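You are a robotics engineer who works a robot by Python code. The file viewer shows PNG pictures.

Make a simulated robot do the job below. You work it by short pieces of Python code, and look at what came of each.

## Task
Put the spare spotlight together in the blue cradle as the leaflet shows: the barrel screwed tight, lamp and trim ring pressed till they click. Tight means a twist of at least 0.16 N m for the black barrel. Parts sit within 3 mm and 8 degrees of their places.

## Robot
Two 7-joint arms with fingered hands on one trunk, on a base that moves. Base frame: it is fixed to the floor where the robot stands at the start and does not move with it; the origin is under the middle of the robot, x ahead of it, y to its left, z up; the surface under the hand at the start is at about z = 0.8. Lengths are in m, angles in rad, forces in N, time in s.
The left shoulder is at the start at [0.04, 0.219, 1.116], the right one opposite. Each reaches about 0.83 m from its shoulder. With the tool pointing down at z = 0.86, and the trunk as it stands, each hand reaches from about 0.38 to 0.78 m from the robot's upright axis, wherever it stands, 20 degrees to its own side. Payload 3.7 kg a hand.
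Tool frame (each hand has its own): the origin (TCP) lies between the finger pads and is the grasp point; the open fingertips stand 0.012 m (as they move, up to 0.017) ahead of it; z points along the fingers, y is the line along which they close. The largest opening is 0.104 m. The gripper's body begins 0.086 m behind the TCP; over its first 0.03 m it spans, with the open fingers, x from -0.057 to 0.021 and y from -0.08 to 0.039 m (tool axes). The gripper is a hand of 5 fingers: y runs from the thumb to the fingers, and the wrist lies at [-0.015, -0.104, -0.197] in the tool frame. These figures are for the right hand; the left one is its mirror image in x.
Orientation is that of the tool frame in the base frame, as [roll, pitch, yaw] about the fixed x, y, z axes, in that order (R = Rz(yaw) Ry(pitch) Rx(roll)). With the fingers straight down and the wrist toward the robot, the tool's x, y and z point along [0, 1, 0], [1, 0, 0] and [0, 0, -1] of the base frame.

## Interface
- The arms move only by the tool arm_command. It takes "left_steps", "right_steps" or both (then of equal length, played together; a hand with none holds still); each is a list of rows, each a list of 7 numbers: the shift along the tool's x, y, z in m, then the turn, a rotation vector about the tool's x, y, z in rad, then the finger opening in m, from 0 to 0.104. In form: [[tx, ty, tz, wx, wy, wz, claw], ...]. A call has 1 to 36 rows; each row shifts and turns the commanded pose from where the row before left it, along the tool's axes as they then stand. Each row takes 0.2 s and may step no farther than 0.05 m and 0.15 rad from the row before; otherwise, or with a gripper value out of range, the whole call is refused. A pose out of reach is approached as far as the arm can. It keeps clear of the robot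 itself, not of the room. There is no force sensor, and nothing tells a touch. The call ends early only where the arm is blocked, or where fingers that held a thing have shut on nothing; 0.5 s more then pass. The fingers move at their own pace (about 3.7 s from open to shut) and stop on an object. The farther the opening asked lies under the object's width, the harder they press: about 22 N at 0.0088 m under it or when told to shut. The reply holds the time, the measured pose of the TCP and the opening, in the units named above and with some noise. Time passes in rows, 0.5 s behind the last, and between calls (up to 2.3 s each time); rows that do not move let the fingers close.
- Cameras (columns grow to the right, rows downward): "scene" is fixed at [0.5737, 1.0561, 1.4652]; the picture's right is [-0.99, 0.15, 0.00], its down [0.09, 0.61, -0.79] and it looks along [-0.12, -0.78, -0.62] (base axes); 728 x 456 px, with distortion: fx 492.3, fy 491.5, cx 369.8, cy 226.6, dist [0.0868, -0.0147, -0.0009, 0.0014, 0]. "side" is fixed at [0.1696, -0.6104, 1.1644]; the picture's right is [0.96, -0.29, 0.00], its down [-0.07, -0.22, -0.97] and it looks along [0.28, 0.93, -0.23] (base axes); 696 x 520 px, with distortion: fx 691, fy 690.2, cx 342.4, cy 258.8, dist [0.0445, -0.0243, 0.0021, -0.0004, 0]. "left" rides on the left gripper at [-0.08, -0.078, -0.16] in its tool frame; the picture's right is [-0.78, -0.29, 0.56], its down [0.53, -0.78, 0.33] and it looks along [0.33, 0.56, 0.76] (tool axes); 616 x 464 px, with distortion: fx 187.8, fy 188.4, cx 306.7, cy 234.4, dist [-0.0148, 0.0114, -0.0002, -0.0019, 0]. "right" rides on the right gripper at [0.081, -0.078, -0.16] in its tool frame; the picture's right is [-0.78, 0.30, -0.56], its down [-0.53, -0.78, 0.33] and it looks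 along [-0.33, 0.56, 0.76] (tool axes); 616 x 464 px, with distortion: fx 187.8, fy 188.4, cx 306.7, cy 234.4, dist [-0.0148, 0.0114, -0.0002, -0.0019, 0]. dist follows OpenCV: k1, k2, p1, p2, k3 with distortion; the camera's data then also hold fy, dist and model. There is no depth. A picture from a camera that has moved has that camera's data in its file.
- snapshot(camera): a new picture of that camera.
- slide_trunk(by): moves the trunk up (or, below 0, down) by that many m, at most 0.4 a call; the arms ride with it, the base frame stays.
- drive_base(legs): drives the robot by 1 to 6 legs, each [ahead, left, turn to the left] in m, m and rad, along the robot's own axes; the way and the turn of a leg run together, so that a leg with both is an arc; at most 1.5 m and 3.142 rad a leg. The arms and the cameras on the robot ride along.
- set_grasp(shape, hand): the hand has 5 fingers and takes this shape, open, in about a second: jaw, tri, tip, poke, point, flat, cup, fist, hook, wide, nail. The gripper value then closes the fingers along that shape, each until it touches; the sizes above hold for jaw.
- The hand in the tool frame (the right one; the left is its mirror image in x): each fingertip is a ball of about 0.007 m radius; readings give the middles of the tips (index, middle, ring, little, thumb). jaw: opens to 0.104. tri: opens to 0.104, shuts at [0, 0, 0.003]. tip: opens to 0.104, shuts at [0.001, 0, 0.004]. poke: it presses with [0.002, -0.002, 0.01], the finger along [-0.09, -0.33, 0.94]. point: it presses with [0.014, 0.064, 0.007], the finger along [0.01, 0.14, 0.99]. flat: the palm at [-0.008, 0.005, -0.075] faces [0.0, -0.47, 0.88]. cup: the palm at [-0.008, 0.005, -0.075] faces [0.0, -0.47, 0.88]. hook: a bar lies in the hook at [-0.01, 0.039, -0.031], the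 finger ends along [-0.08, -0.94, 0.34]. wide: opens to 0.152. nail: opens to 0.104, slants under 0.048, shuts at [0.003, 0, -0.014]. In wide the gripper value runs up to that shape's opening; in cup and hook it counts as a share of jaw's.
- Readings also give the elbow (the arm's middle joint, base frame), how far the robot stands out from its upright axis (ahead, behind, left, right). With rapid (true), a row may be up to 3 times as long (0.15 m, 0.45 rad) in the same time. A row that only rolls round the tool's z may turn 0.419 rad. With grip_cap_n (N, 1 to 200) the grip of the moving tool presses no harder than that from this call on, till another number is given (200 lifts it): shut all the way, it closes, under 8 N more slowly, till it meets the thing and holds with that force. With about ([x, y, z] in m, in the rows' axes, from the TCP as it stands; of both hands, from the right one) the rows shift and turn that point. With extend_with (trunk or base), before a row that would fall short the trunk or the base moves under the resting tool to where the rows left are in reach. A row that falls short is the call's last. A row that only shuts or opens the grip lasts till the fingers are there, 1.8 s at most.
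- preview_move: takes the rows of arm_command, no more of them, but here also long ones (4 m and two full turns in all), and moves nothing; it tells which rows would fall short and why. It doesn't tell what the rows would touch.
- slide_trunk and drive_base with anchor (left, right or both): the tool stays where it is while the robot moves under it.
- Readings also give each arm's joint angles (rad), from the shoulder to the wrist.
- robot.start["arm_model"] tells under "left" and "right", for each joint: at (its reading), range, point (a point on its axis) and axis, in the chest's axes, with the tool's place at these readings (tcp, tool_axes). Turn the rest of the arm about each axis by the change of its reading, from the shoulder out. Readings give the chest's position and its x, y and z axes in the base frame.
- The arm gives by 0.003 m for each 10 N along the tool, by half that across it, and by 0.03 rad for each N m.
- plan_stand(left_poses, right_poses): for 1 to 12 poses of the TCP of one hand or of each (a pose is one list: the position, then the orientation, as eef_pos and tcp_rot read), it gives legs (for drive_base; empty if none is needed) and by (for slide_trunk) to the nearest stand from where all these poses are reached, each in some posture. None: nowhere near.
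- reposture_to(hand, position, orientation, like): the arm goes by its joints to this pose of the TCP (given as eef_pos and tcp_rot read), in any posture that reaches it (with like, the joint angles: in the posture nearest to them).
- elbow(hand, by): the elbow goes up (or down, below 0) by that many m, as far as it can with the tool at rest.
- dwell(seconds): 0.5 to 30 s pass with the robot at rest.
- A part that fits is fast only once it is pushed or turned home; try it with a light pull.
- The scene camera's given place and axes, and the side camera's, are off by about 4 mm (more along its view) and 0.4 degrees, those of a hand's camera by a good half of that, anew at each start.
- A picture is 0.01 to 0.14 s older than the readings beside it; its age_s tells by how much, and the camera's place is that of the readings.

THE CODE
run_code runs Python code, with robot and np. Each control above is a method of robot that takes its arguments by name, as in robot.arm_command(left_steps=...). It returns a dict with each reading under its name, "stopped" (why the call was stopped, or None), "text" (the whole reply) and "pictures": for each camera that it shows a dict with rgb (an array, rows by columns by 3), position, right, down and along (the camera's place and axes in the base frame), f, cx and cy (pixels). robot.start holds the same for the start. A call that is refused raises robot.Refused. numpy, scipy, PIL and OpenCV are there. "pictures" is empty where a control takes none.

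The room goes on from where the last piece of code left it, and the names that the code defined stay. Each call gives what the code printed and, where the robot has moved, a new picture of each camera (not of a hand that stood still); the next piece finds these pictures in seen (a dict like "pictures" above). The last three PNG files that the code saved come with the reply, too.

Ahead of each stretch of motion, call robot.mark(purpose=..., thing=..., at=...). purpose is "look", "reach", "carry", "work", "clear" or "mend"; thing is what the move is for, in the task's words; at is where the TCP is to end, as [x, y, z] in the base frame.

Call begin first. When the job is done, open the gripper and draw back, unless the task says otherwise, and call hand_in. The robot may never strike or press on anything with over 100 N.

Request:
begin()

```text
The code runs in /workdir/runs/start0.
time_s: 0.0
left_eef_pos: [0.3467, 0.4603, 1.0789]
left_tcp_rot: [-3.14, -0.002, 1.57]
left_gripper_width: 0.1035
left_shape: jaw
left_fingertips: [[-0.0067, 0.0578, 0.0026], [0.0116, 0.0589, 0.0039], [0.0273, 0.0597, 0.0006], [0.0432, 0.0577, -0.0189], [-0.0008, -0.0593, 0.0021]]
left_joint angles: [-0.328, 1.396, 1.077, 2.005, 1.522, -1.698, 0.281]
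left_elbow: [0.0356, 0.5337, 1.0775]
right_eef_pos: [0.4213, 0.063, 1.1077]
right_tcp_rot: [-3.139, -0.002, 1.571]
right_gripper_width: 0.1037
right_shape: jaw
right_fingertips: [[0.0063, 0.0578, 0.0031], [-0.0117, 0.059, 0.004], [-0.0278, 0.0589, 0.0007], [-0.0429, 0.0566, -0.0185], [-0.0005, -0.0591, 0.002]]
right_joint angles: [1.995, 0.14, -1.379, 1.731, -1.766, 1.759, -1.588]
right_elbow: [0.3298, -0.2431, 1.2509]
trunk travel left (down, up): [-0.354, 0.118]
robot x, y, heading: [0.0023, -0.001, 0.005]
stands out: [0.498, 0.372, 0.599, 0.296]
chest position: [0.0019, 0.003, 1.1165]
chest axes: [[1.0, 0.0, -0.0009], [0.0, 1.0, -0.0023], [0.0009, 0.0023, 1.0]]
at 0 s; pictures: scene, right, left, side
```

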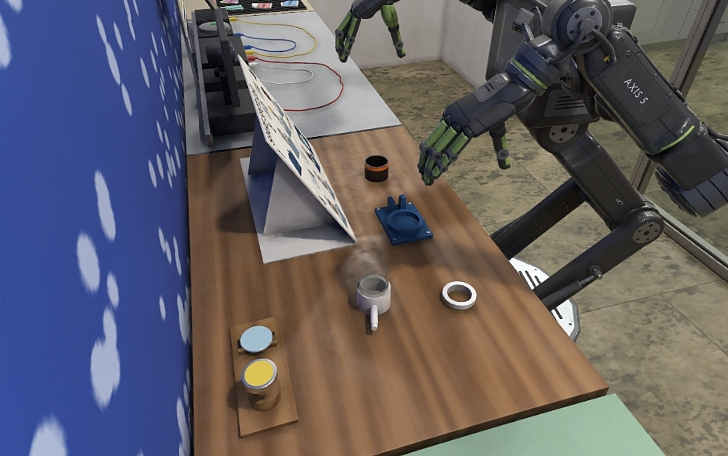

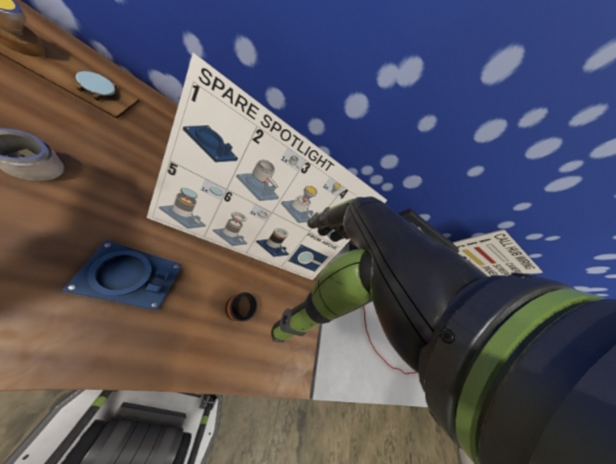

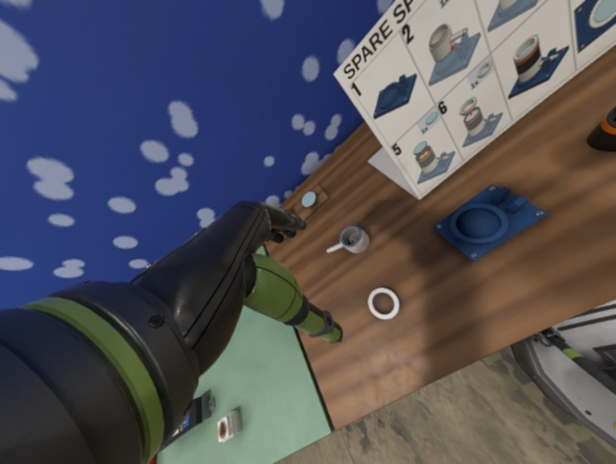

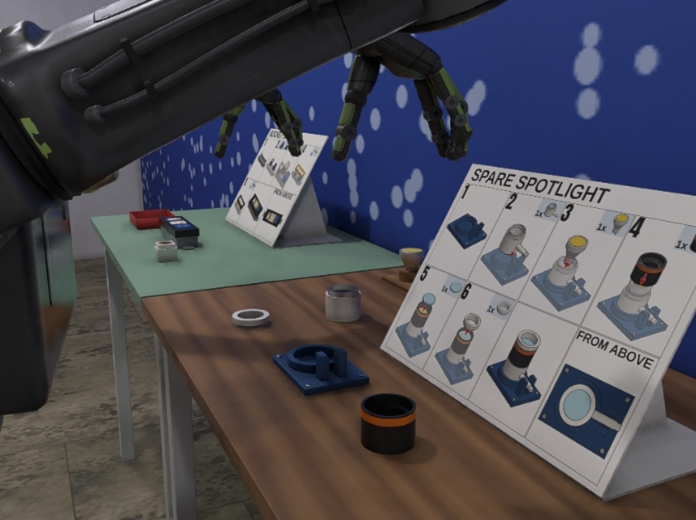

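```python
from PIL import Image
import cv2, os
print(robot.start.keys())
P=robot.start['pictures']
for k,v in P.items(): print(k,{a:(b if a!='rgb' else b.shape) for a,b in v.items()})
def crop(p,box,s,name):
    im=Image.fromarray(p['rgb']).crop(box); im=im.resize((int(im.width*s),int(im.height*s)),Image.LANCZOS); im.save(name)
crop(P['side'],(370,150,696,500),3.5,'a.png')
crop(P['right'],(140,40,400,300),4.5,'b.png')
crop(P['scene'],(210,130,510,450),3.6,'c.png')
print(robot.start['arm_model'])
```

```text
dict_keys(['stopped', 'text', 'time_s', 'left_eef_pos', 'left_tcp_rot', 'left_gripper_width', 'left_shape', 'left_fingertips', 'left_joint angles', 'left_elbow', 'right_eef_pos', 'right_tcp_rot', 'right_gripper_width', 'right_shape', 'right_fingertips', 'right_joint angles', 'right_elbow', 'trunk travel left (down, up)', 'robot x, y, heading', 'stands out', 'chest position', 'chest axes', 'pictures', 'arm_model'])
scene {'position': array([0.5737, 1.0561, 1.4652]), 'right': array([-0.9885,  0.1514,  0.    ]), 'down': array([ 0.0935,  0.6105, -0.7865]), 'along': array([-0.1191, -0.7774, -0.6176]), 'f': 492.3, 'cx': 369.8, 'cy': 226.6, 'fy': 491.5, 'dist': array([ 0.0868, -0.0147, -0.0009,  0.0014,  0.    ]), 'model': 'radial', 'age_s': 0.095, 'rgb': (456, 728, 3)}
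right {'position': array([0.3445, 0.1425, 1.2672]), 'right': array([ 0.2952, -0.7755,  0.5581]), 'down': array([-0.7769, -0.5348, -0.3321]), 'along': array([ 0.5561, -0.3356, -0.7604]), 'f': 187.8, 'cx': 306.7, 'cy': 234.4, 'fy': 188.4, 'dist': array([-0.0148,  0.0114, -0.0002, -0.0019,  0.    ]), 'model': 'radial', 'age_s': 0.026, 'rgb': (464, 616, 3)}
left {'position': array([0.2697, 0.3791, 1.2384]), 'right': array([-0.296 , -0.7764, -0.5564]), 'down': array([-0.7772,  0.5345, -0.3321]), 'along': array([ 0.5552,  0.3341, -0.7617]), 'f': 187.8, 'cx': 306.7, 'cy': 234.4, 'fy': 188.4, 'dist': array([-0.0148,  0.0114, -0.0002, -0.0019,  0.    ]), 'model': 'radial', 'age_s': 0.047, 'rgb': (464, 616, 3)}
side {'position': array([ 0.1696, -0.6104,  1.1644]), 'right': array([ 0.958 , -0.2867,  0.    ]), 'down': array([-0.0669, -0.2236, -0.9724]), 'along': array([ 0.2788,  0.9316, -0.2334]), 'f': 691.0, 'cx': 342.4, 'cy': 258.8, 'fy': 690.2, 'dist': array([ 0.0445, -0.0243,  0.0021, -0.0004,  0.    ]), 'model': 'radial', 'age_s': 0.074, 'rgb': (520, 696, 3)}
{'left': {'at': [-0.32742, 1.39696, 1.07634, 2.00556, 1.52158, -1.6989, 0.28117], 'range': [[-1.15192, 2.96706], [-0.40143, 2.56563], [-2.56563, 2.56563], [0.03491, 2.51327], [-2.86234, 2.86234], [-2.00713, 2.00713], [-3.00197, 3.00197]], 'point': [[0.039, 0.148, 0.001], [0.039, 0.2165, 0.0011], [0.0337, 0.3103, -0.0142], [0.0359, 0.5321, -0.0367], [0.1051, 0.5251, 0.0293], [0.2411, 0.4697, 0.1637], [0.2742, 0.4699, 0.1198]], 'axis': [[0.0, -1.0, -0.0023], [0.9472, 0.0007, -0.3208], [0.0555, -0.9853, 0.1615], [0.6838, -0.0804, -0.7253], [-0.6833, 0.2784, -0.675], [-0.2223, -0.9599, -0.1709], [-0.6025, -0.0026, 0.7981]], 'slides': [False, False, False, False, False, False, False], 'tcp': [0.3457, 0.4554, -0.0336], 'tool_axes':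 [[0.0009, 1.0, 0.0039], [1.0, -0.0009, 0.0008], [0.0008, 0.0039, -1.0]]}, 'right': {'at': [1.99421, 0.1391, -1.37898, 1.73049, -1.7661, 1.75964, -1.58895], 'range': [[-1.15192, 2.96706], [-0.40143, 2.56563], [-2.56563, 2.56563], [0.03491, 2.51327], [-2.86234, 2.86234], [-2.00713, 2.00713], [-3.00197, 3.00197]], 'point': [[0.039, -0.1532, 0.0003], [0.039, -0.2217, 0.0001], [0.1248, -0.235, 0.0389], [0.3261, -0.2466, 0.134], [0.3349, -0.1543, 0.1582], [0.3152, 0.0411, 0.1909], [0.3484, 0.0413, 0.147]], 'axis': [[0.0, -1.0, -0.0023], [0.4118, 0.0021, -0.9113], [0.9025, -0.1396, 0.4075], [-0.4283, -0.1909, 0.8832], [-0.0985, 0.9815, 0.1643], [-0.798, 0.0207, -0.6023], [0.6024, 0.0029, -0.7982]], 'slides': [False, False, False, False, False, False, False], 'tcp': [0.4199, 0.0568, -0.0062], 'tool_axes': [[0.0003, 1.0, 0.0039], [1.0, -0.0003, 0.0008], [0.0008, 0.0039, -1.0]]}}
at 0 s; pictures: a.png, b.png, c.png
```

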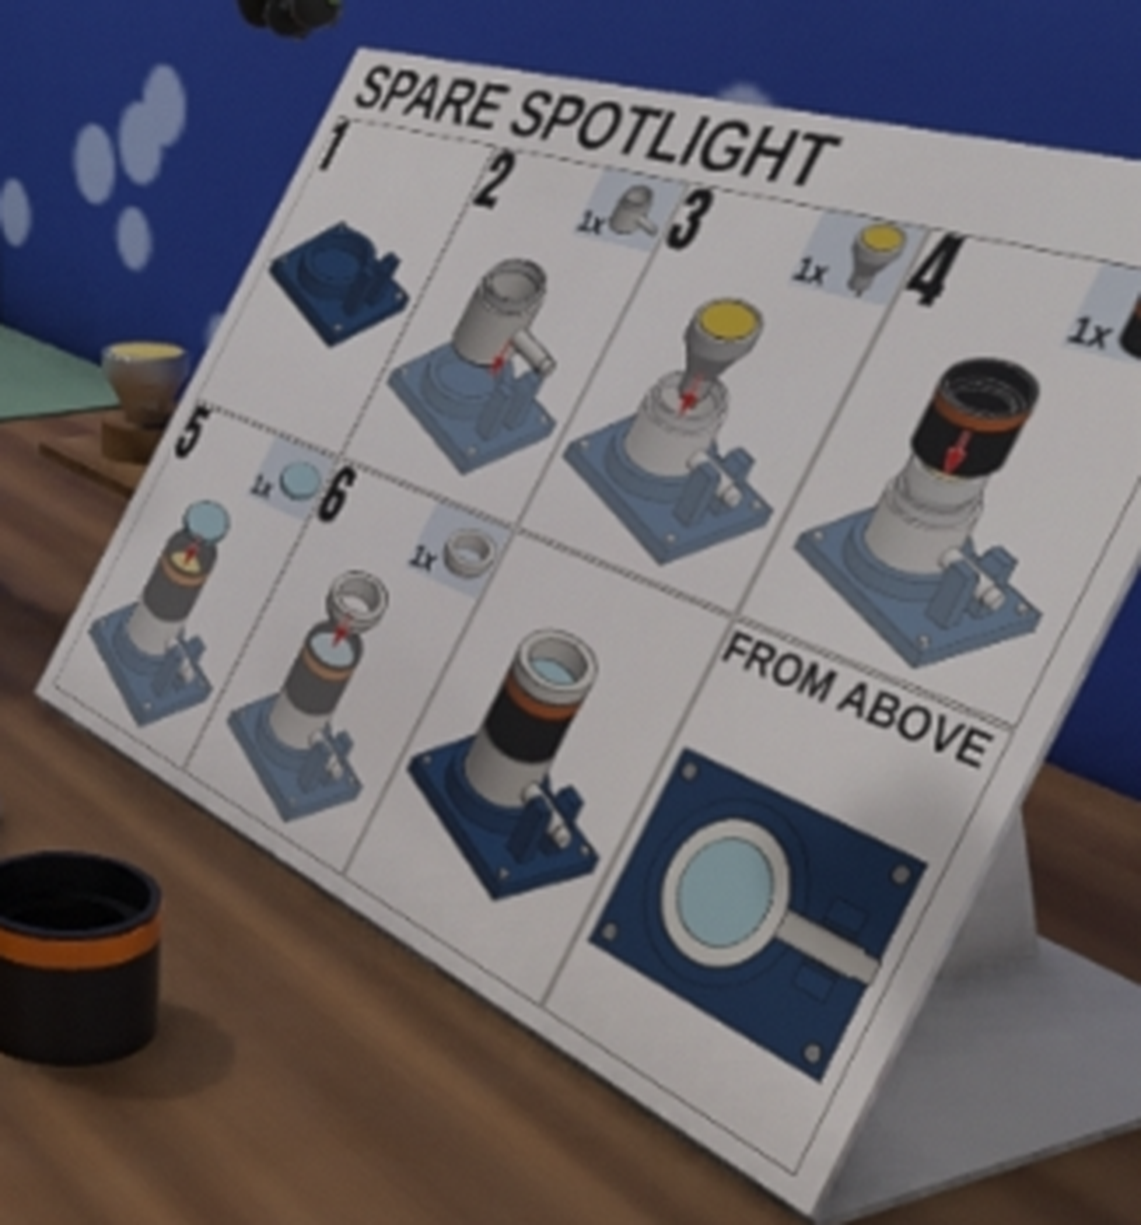

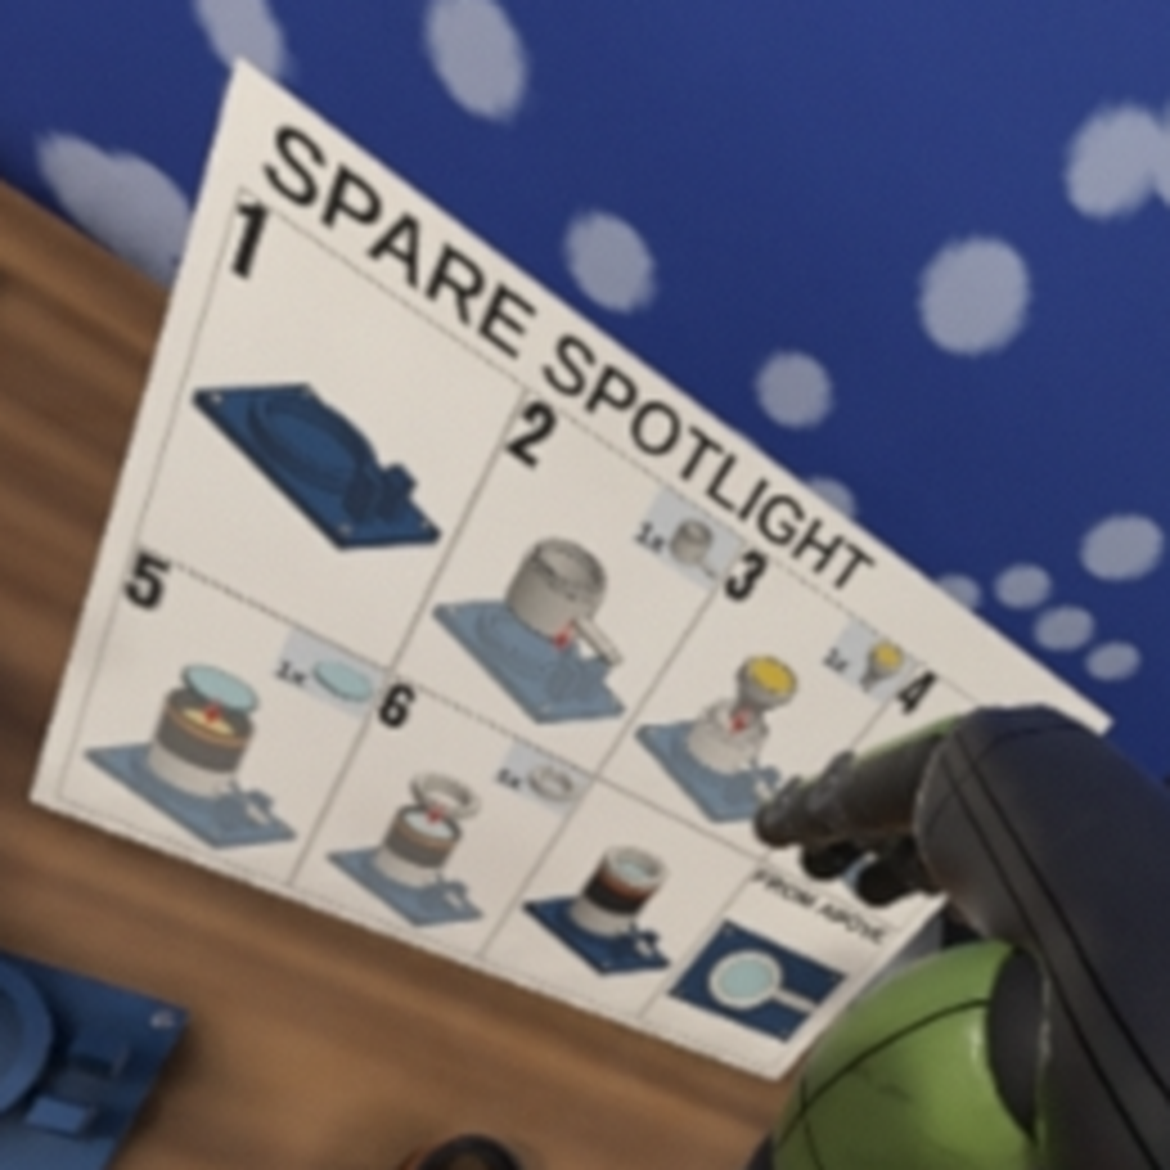

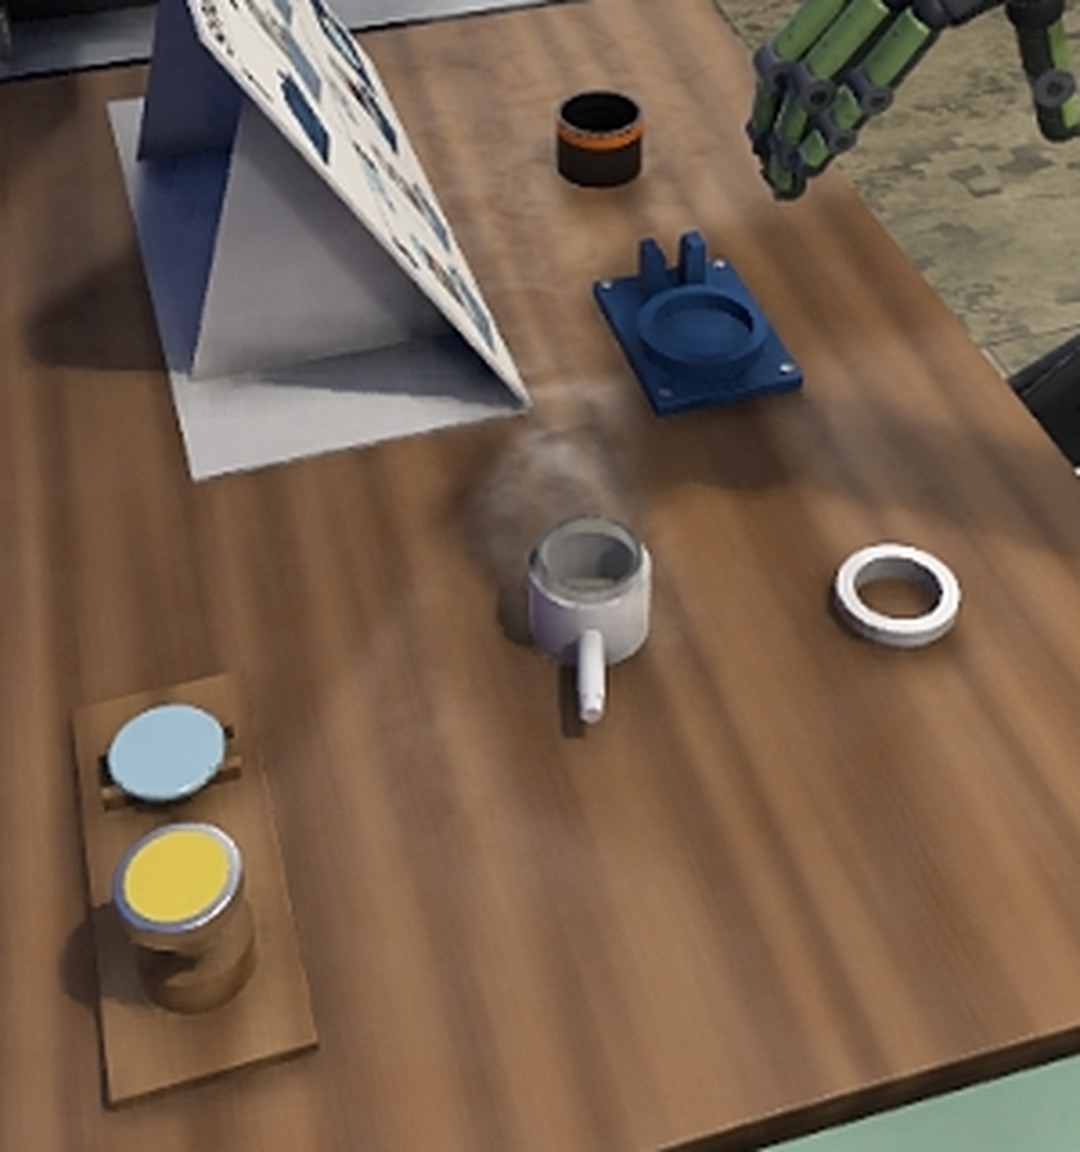

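```python
from scipy.spatial.transform import Rotation as Rot
from scipy.optimize import least_squares
def snap(cam,n=6):
    ps=[]
    for i in range(n):
        r=robot.snapshot(camera=cam); ps.append(r['pictures'][cam])
    p=dict(ps[0]); p['rgb']=np.mean([q['rgb'].astype(float) for q in ps],0).round().astype(np.uint8)
    for k in ['position','right','down','along']: p[k]=np.mean([q[k] for q in ps],0)
    p['last']=r
    return p
A={c:snap(c,6) for c in ['scene','side','left','right']}
print(A['right']['last']['text'])
print(A['right']['last'].keys())
def grid(p,box,s,name=None,step=10,gain=1.0,pts=None,curves=None):
    x0,y0,x1,y1=box
    im=np.array(Image.fromarray(p['rgb']).crop(box))
    if gain!=1: im=(255*(im/255.)**(1/gain)).astype(np.uint8)
    im=cv2.resize(im,None,fx=s,fy=s,interpolation=cv2.INTER_CUBIC)
    f=lambda u,v:((u-x0+.5)*s-.5,(v-y0+.5)*s-.5)
    if step:
      for x in range((x0//step+1)*step,x1,step):
        X=int(round(f(x,0)[0])); cv2.line(im,(X,0),(X,10),(255,255,0),1); cv2.putText(im,str(x),(X-13,23),0,0.4,(255,255,0),1)
        for y in range((y0//step+1)*step,y1,step):
            Y=int(round(f(0,y)[1])); cv2.circle(im,(X,Y),1,(0,255,255),-1)
      for y in range((y0//step+1)*step,y1,step):
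        Y=int(round(f(0,y)[1])); cv2.line(im,(0,Y),(10,Y),(255,255,0),1); cv2.putText(im,str(y),(12,Y+4),0,0.4,(255,255,0),1)
    if pts is not None:
        for u,v in pts:
            X,Y=f(u,v); cv2.drawMarker(im,(int(round(X)),int(round(Y))),(255,0,0),cv2.MARKER_CROSS,9,1)
    if curves is not None:
        for c in curves:
            for u,v in c:
                X,Y=f(u,v); cv2.circle(im,(int(round(X)),int(round(Y))),1,(255,0,0),-1)
    if name: Image.fromarray(im).save(name)
    return im
grid(A['side'],(220,230,440,470),5,'a.png',gain=1.4)
grid(A['scene'],(340,145,490,340),6,'b.png',gain=1.2)
grid(A['scene'],(220,310,310,440),9,'c.png',gain=1.2)
```

```text
taken
dict_keys(['stopped', 'text', 'taken', 'pictures'])
at 0 s; pictures: a.png, b.png, c.png
```

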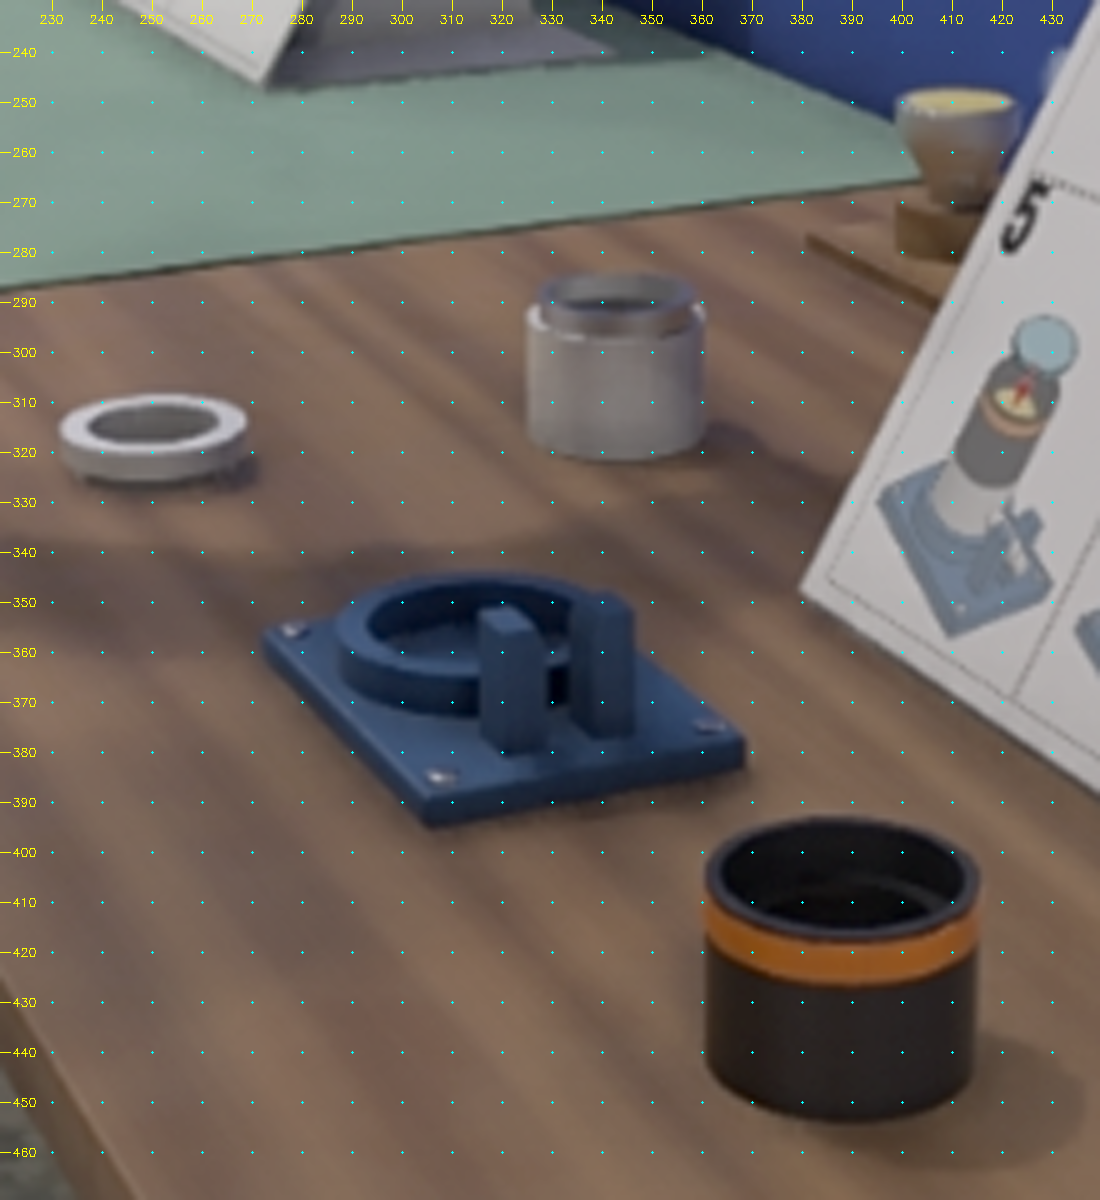

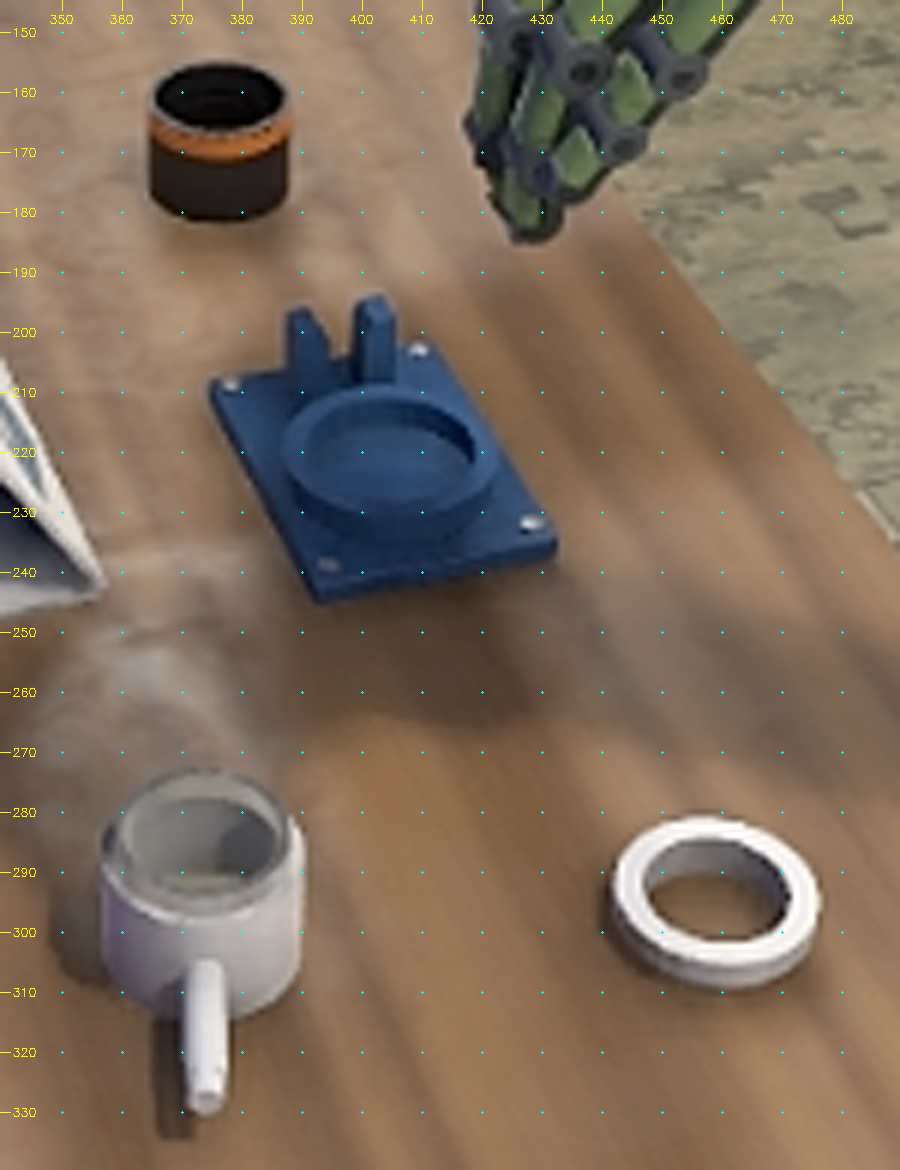

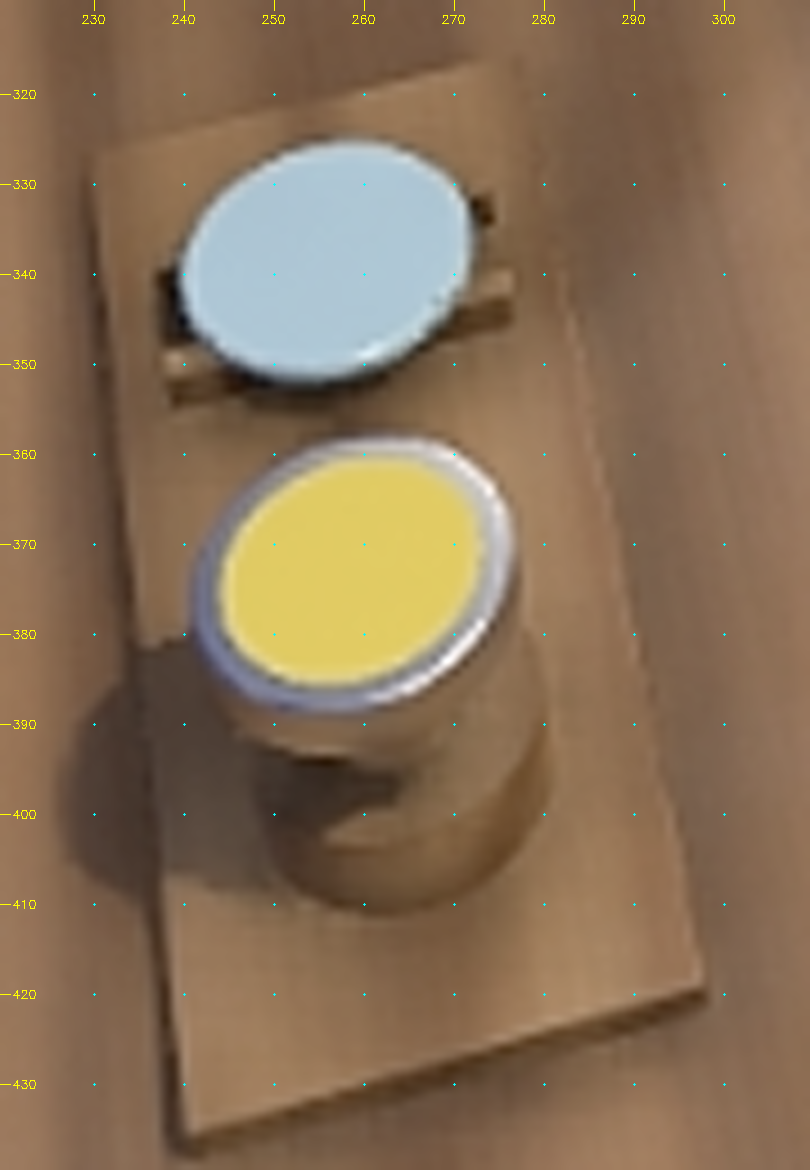

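```python
grid(A['right'],(55,230,270,335),6,'a.png',gain=1.4)
grid(A['left'],(425,95,616,270),6,'b.png',gain=1.4)
i1=grid(A['left'],(280,180,410,330),6,gain=1.3)
i2=grid(A['right'],(0,0,150,225),4,gain=1.3)
Image.fromarray(np.hstack([i1,i2])).save('c.png')
```

```text
at 0 s; pictures: a.png, b.png, c.png
```

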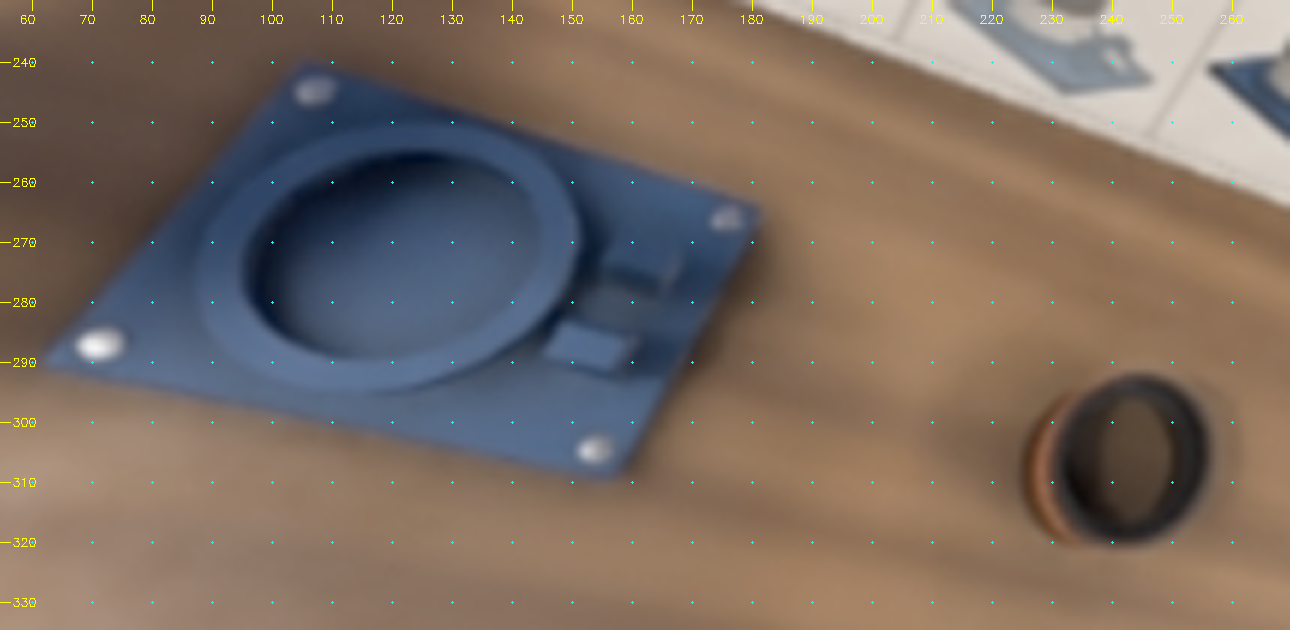

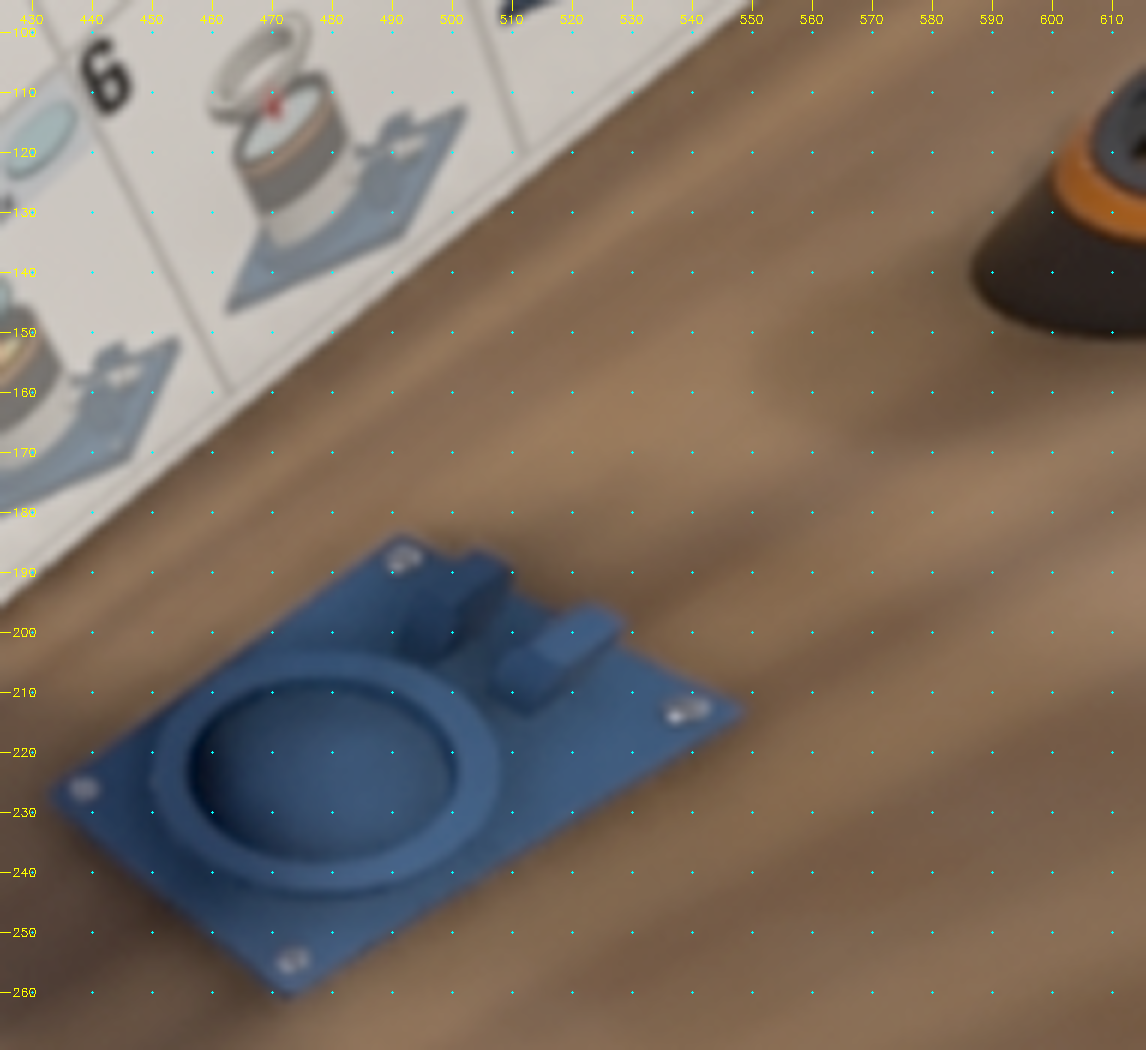

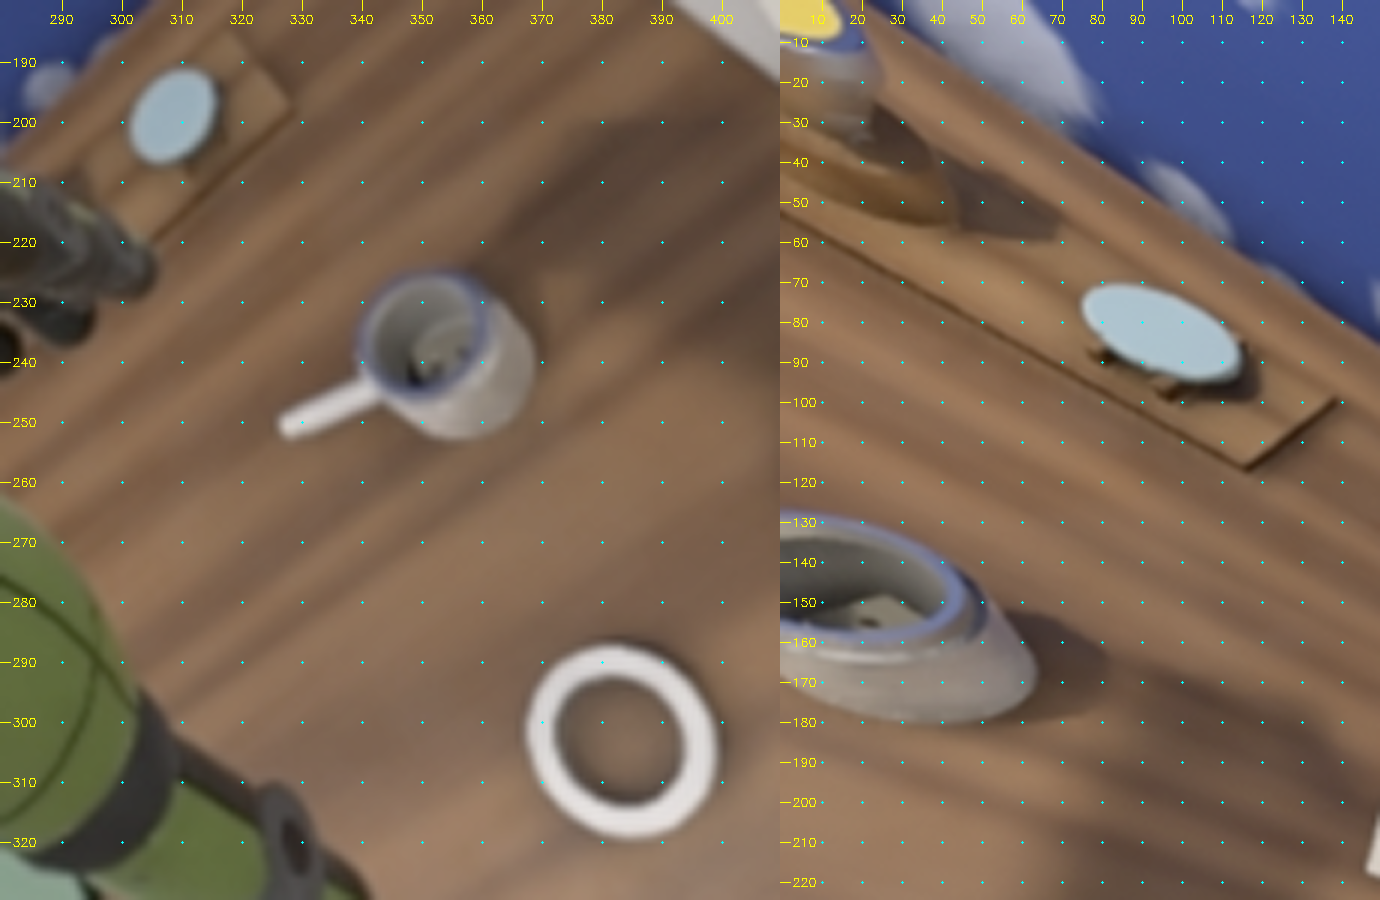

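```python
def camR(p):
    R=np.array([p['right'],p['down'],p['along']],float); U,_,Vt=np.linalg.svd(R); return U@Vt
def proj(p,X):
    X=np.atleast_2d(X); c=(X-p['position'])@camR(p).T
    x=c[:,0]/c[:,2]; y=c[:,1]/c[:,2]; k1,k2,p1,p2,k3=p['dist']; r2=x*x+y*y
    d=1+k1*r2+k2*r2**2+k3*r2**3
    xd=x*d+2*p1*x*y+p2*(r2+2*x*x); yd=y*d+p1*(r2+2*y*y)+2*p2*x*y
    return np.stack([p['f']*xd+p['cx'],p['fy']*yd+p['cy']],1)
def ray(p,uv):
    K=np.array([[p['f'],0,p['cx']],[0,p['fy'],p['cy']],[0,0,1]])
    n=cv2.undistortPointsIter(np.array(uv,float).reshape(-1,1,2),K,np.array(p['dist'],float),None,None,(3,200,1e-10)).reshape(-1,2)
    d=np.c_[n,np.ones(len(n))]@camR(p); d/=np.linalg.norm(d,axis=1)[:,None]
    return d[0] if np.ndim(uv)==1 else d
def onz(p,uv,z):
    d=ray(p,uv); return p['position']+d*((z-p['position'][2])/d[...,2])[...,None]
def tri(obs):
    M=np.zeros((3,3));b=np.zeros(3)
    for p,uv in obs:
        d=ray(p,uv); Q=np.eye(3)-np.outer(d,d); M+=Q; b+=Q@p['position']
    X=np.linalg.solve(M,b)
    return X,[np.round(proj(p,X)[0]-uv,1) for p,uv in obs]
np.set_printoptions(precision=4,suppress=True,linewidth=160)
LM={'s_fl':{'right':(107,244.8),'left':(438.7,226.1),'scene':(394.3,238.7)},
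's_fr':{'right':(175.8,266.1),'left':(491.9,187.6),'scene':(378.1,208.8),'side':(361.5,374.6)},
's_nr':{'right':(153.9,304.6),'left':(539.3,212.9),'scene':(409.4,202.9),'side':(307.8,384.8)},
's_nl':{'right':(71.4,287.0),'left':(473.6,254.8),'scene':(428.3,231.8),'side':(278.4,355.4)},
'lens':{'right':(95,82.3),'left':(308.5,199),'scene':(255.8,338.3)},
'ring':{'left':(383.3,303.2),'scene':(459,293.2),'side':(250.3,314.2)},
'barrel':{'right':(243.3,306.2),'scene':(376.2,160.7),'side':(388,405.3)},
'hous':{'left':(350.2,235.3),'scene':(373.4,283.4),'side':(343.2,288.3)},
'lamp':{'scene':(258.6,372.9),'side':(411.3,249.8)}}
for k,o in LM.items(): print(k,*tri([(A[c],uv) for c,uv in o.items()]))
i1=grid(A['side'],(370,150,696,515),3,'a.png',step=20)
# leaflet
C={'tl':{'right':(192.5,52.5),'left':(333,72),'side':(472,163),'scene':(238,55)},'bl':{'right':(146.5,217.3),'left':(420,199),'side':(379.6,347.3),'scene':(357,242)},'br':{'right':(313,279.3),'side':(602.5,496)}}
X={}
for k,o in C.items():
    X[k],e=tri([(A[c],uv) for c,uv in o.items()]); print(k,X[k],e)
u=X['br']-X['bl']; v=X['bl']-X['tl']
W=1400;H=int(W*np.linalg.norm(v)/np.linalg.norm(u))
gx,gy=np.meshgrid(np.linspace(0,1,W),np.linspace(0,1,H))
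pts=X['tl']+gx[...,None]*u+gy[...,None]*v
for c,n in [('side','a.png'),('left','b.png')]:
    uv=proj(A[c],pts.reshape(-1,3)).reshape(H,W,2).astype(np.float32)
    im=cv2.remap(A[c]['rgb'],uv[...,0],uv[...,1],cv2.INTER_LANCZOS4)
    Image.fromarray(np.clip(im*1.4,0,255).astype(np.uint8)).save(n)
```

```text
s_fl [0.408  0.2916 0.821 ] [array([-1.3,  0.7]), array([0.1, 0.3]), array([-1.1, -0.2])]
s_fr [0.4263 0.1818 0.8149] [array([1.8, 1.1]), array([ 0.4, -0.3]), array([-2.3,  1.7]), array([-4.5, -2.8])]
s_nr [0.3527 0.1713 0.8149] [array([1.8, 1.1]), array([ 0.6, -0.5]), array([-2.3,  1.9]), array([-4.6, -3.1])]
s_nl [0.3368 0.279  0.8152] [array([2. , 1.2]), array([ 0.4, -0.4]), array([-2.9,  1.8]), array([-4.6, -2.9])]
lens [0.6777 0.5136 0.8274] [array([1.1, 1.3]), array([-0.7,  0.4]), array([-0.1, -0.7])]
ring [0.3262 0.4586 0.8171] [array([ 0.2, -0.3]), array([-3.9,  0.6]), array([-4.6, -0.9])]
barrel [0.4059 0.0282 0.8454] [array([2. , 1.6]), array([-2.2,  2.1]), array([-4.8, -3.7])]
hous [0.4797 0.4449 0.8511] [array([ 0.7, -0.6]), array([-3.4,  0.6]), array([-4.1, -0.6])]
lamp [0.6696 0.6083 0.8662] [array([-3.1, -1.1]), array([-2.3,  0.8])]
tl [0.629  0.2861 1.1057] [array([ 18.6, -16.4]), array([  0.8, -36.4]), array([  0.1, -27.4]), array([27.5, 60.7])]
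bl [0.4863 0.2803 0.8092] [array([2.1, 1.4]), array([-0.2, -0.1]), array([-4. , -2.1]), array([-2.2,  1.1])]
br [ 0.5594 -0.1333  0.8052] [array([ 0.2, -0.2]), array([-0.6,  0.3])]
at 0 s; pictures: a.png, b.png
```

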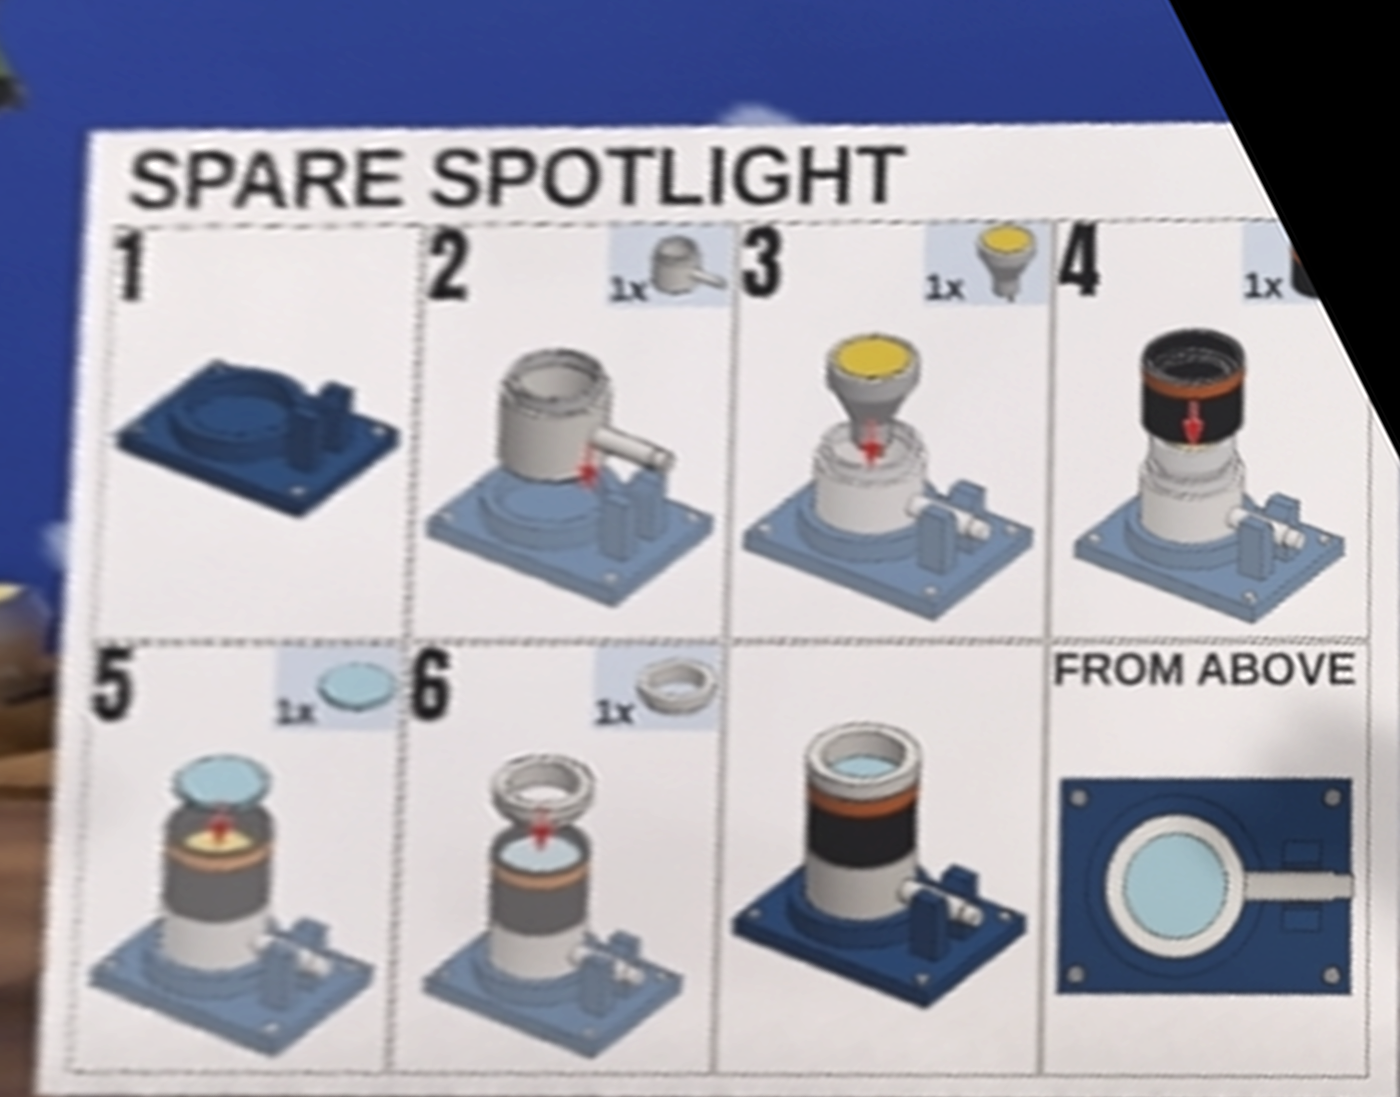

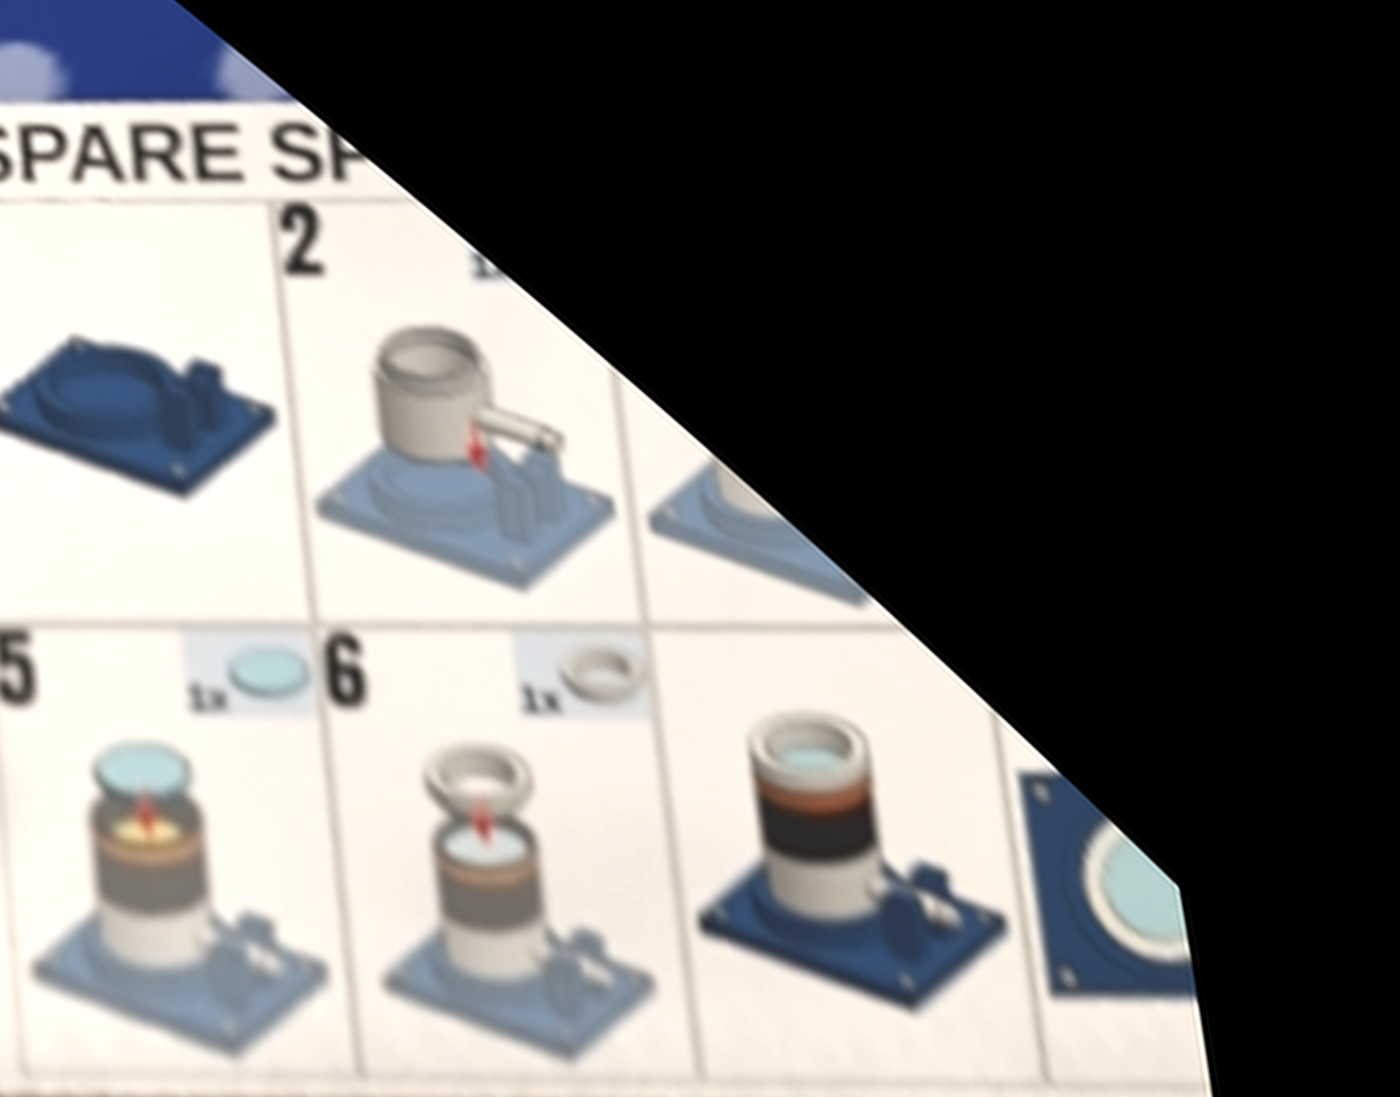

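```python
def tiles(items,name,r=14,s=10,cols=5,gain=1.3):
    ims=[]
    for lab,p,uv in items:
        u,v=int(round(uv[0])),int(round(uv[1]))
        im=grid(p,(u-r,v-r,u+r,v+r),s,step=5,gain=gain,pts=[uv]); cv2.putText(im,lab,(40,im.shape[0]-8),0,0.55,(0,255,0),2); ims.append(im)
    while len(ims)%cols: ims.append(np.zeros_like(ims[0]))
    Image.fromarray(np.vstack([np.hstack(ims[i:i+cols]) for i in range(0,len(ims),cols)])).save(name)
C={'tl':{'right':(192.5,52.5),'left':(333,72),'side':(472,163)},'bl':{'right':(146.5,217.3),'left':(420,199),'side':(379.6,347.3),'scene':(357,242)},'br':{'right':(313,279.3),'side':(602.5,496)},
'tr':{'right':(387,200),'scene':(238,55)},
'tabnl':{'left':(332,431),'scene':(609,387),'side':(141,298)},
'tabnr':{'right':(312,400),'scene':(402,125)},
'foot':{'left':(368,161),'scene':(263,263)},
'tray_nr':{'left':(328,197),'right':(115.5,116),'scene':(276,316),'side':(430,310)},
'tray_nl':{'scene':(298,419),'side':(381,276)}}
for k,o in C.items(): print(k,*tri([(A[c],uv) for c,uv in o.items()]))
Xtl=tri([(A[c],uv) for c,uv in C['tl'].items()])[0]
C['tl']['scene']=tuple(proj(A['scene'],Xtl)[0])
it=[(k+' '+c,A[c],uv) for k,o in C.items() for c,uv in o.items()]
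tiles(it[:15],'a.png'); tiles(it[15:],'b.png')
```

```text
tl [0.6386 0.307  1.0657] [array([3.5, 1.8]), array([-0.9,  1.6]), array([-1.8, -0.4])]
bl [0.4863 0.2803 0.8092] [array([2.1, 1.4]), array([-0.2, -0.1]), array([-4. , -2.1]), array([-2.2,  1.1])]
br [ 0.5594 -0.1333  0.8052] [array([ 0.2, -0.2]), array([-0.6,  0.3])]
tr [ 0.6968 -0.1012  1.0725] [array([ 0.6, -0.3]), array([0.3, 0.6])]
tabnl [0.159  0.6673 0.8023] [array([0.6, 0.3]), array([-5.8,  2.1]), array([-4. , -2.5])]
tabnr [ 0.2882 -0.218   0.8158] [array([-0.8,  1.7]), array([-1.2, -0.2])]
foot [0.6728 0.3106 0.8072] [array([0. , 0.1]), array([-0.1, -0.1])]
tray_nr [0.6498 0.4576 0.8045] [array([1.1, 1.1]), array([3.5, 3.6]), array([-1.1,  2.8]), array([ 0.1, -6.2])]
tray_nl [0.6218 0.651  0.8064] [array([-4., -1.]), array([-2.9,  0.6])]
at 0 s; pictures: a.png, b.png
```

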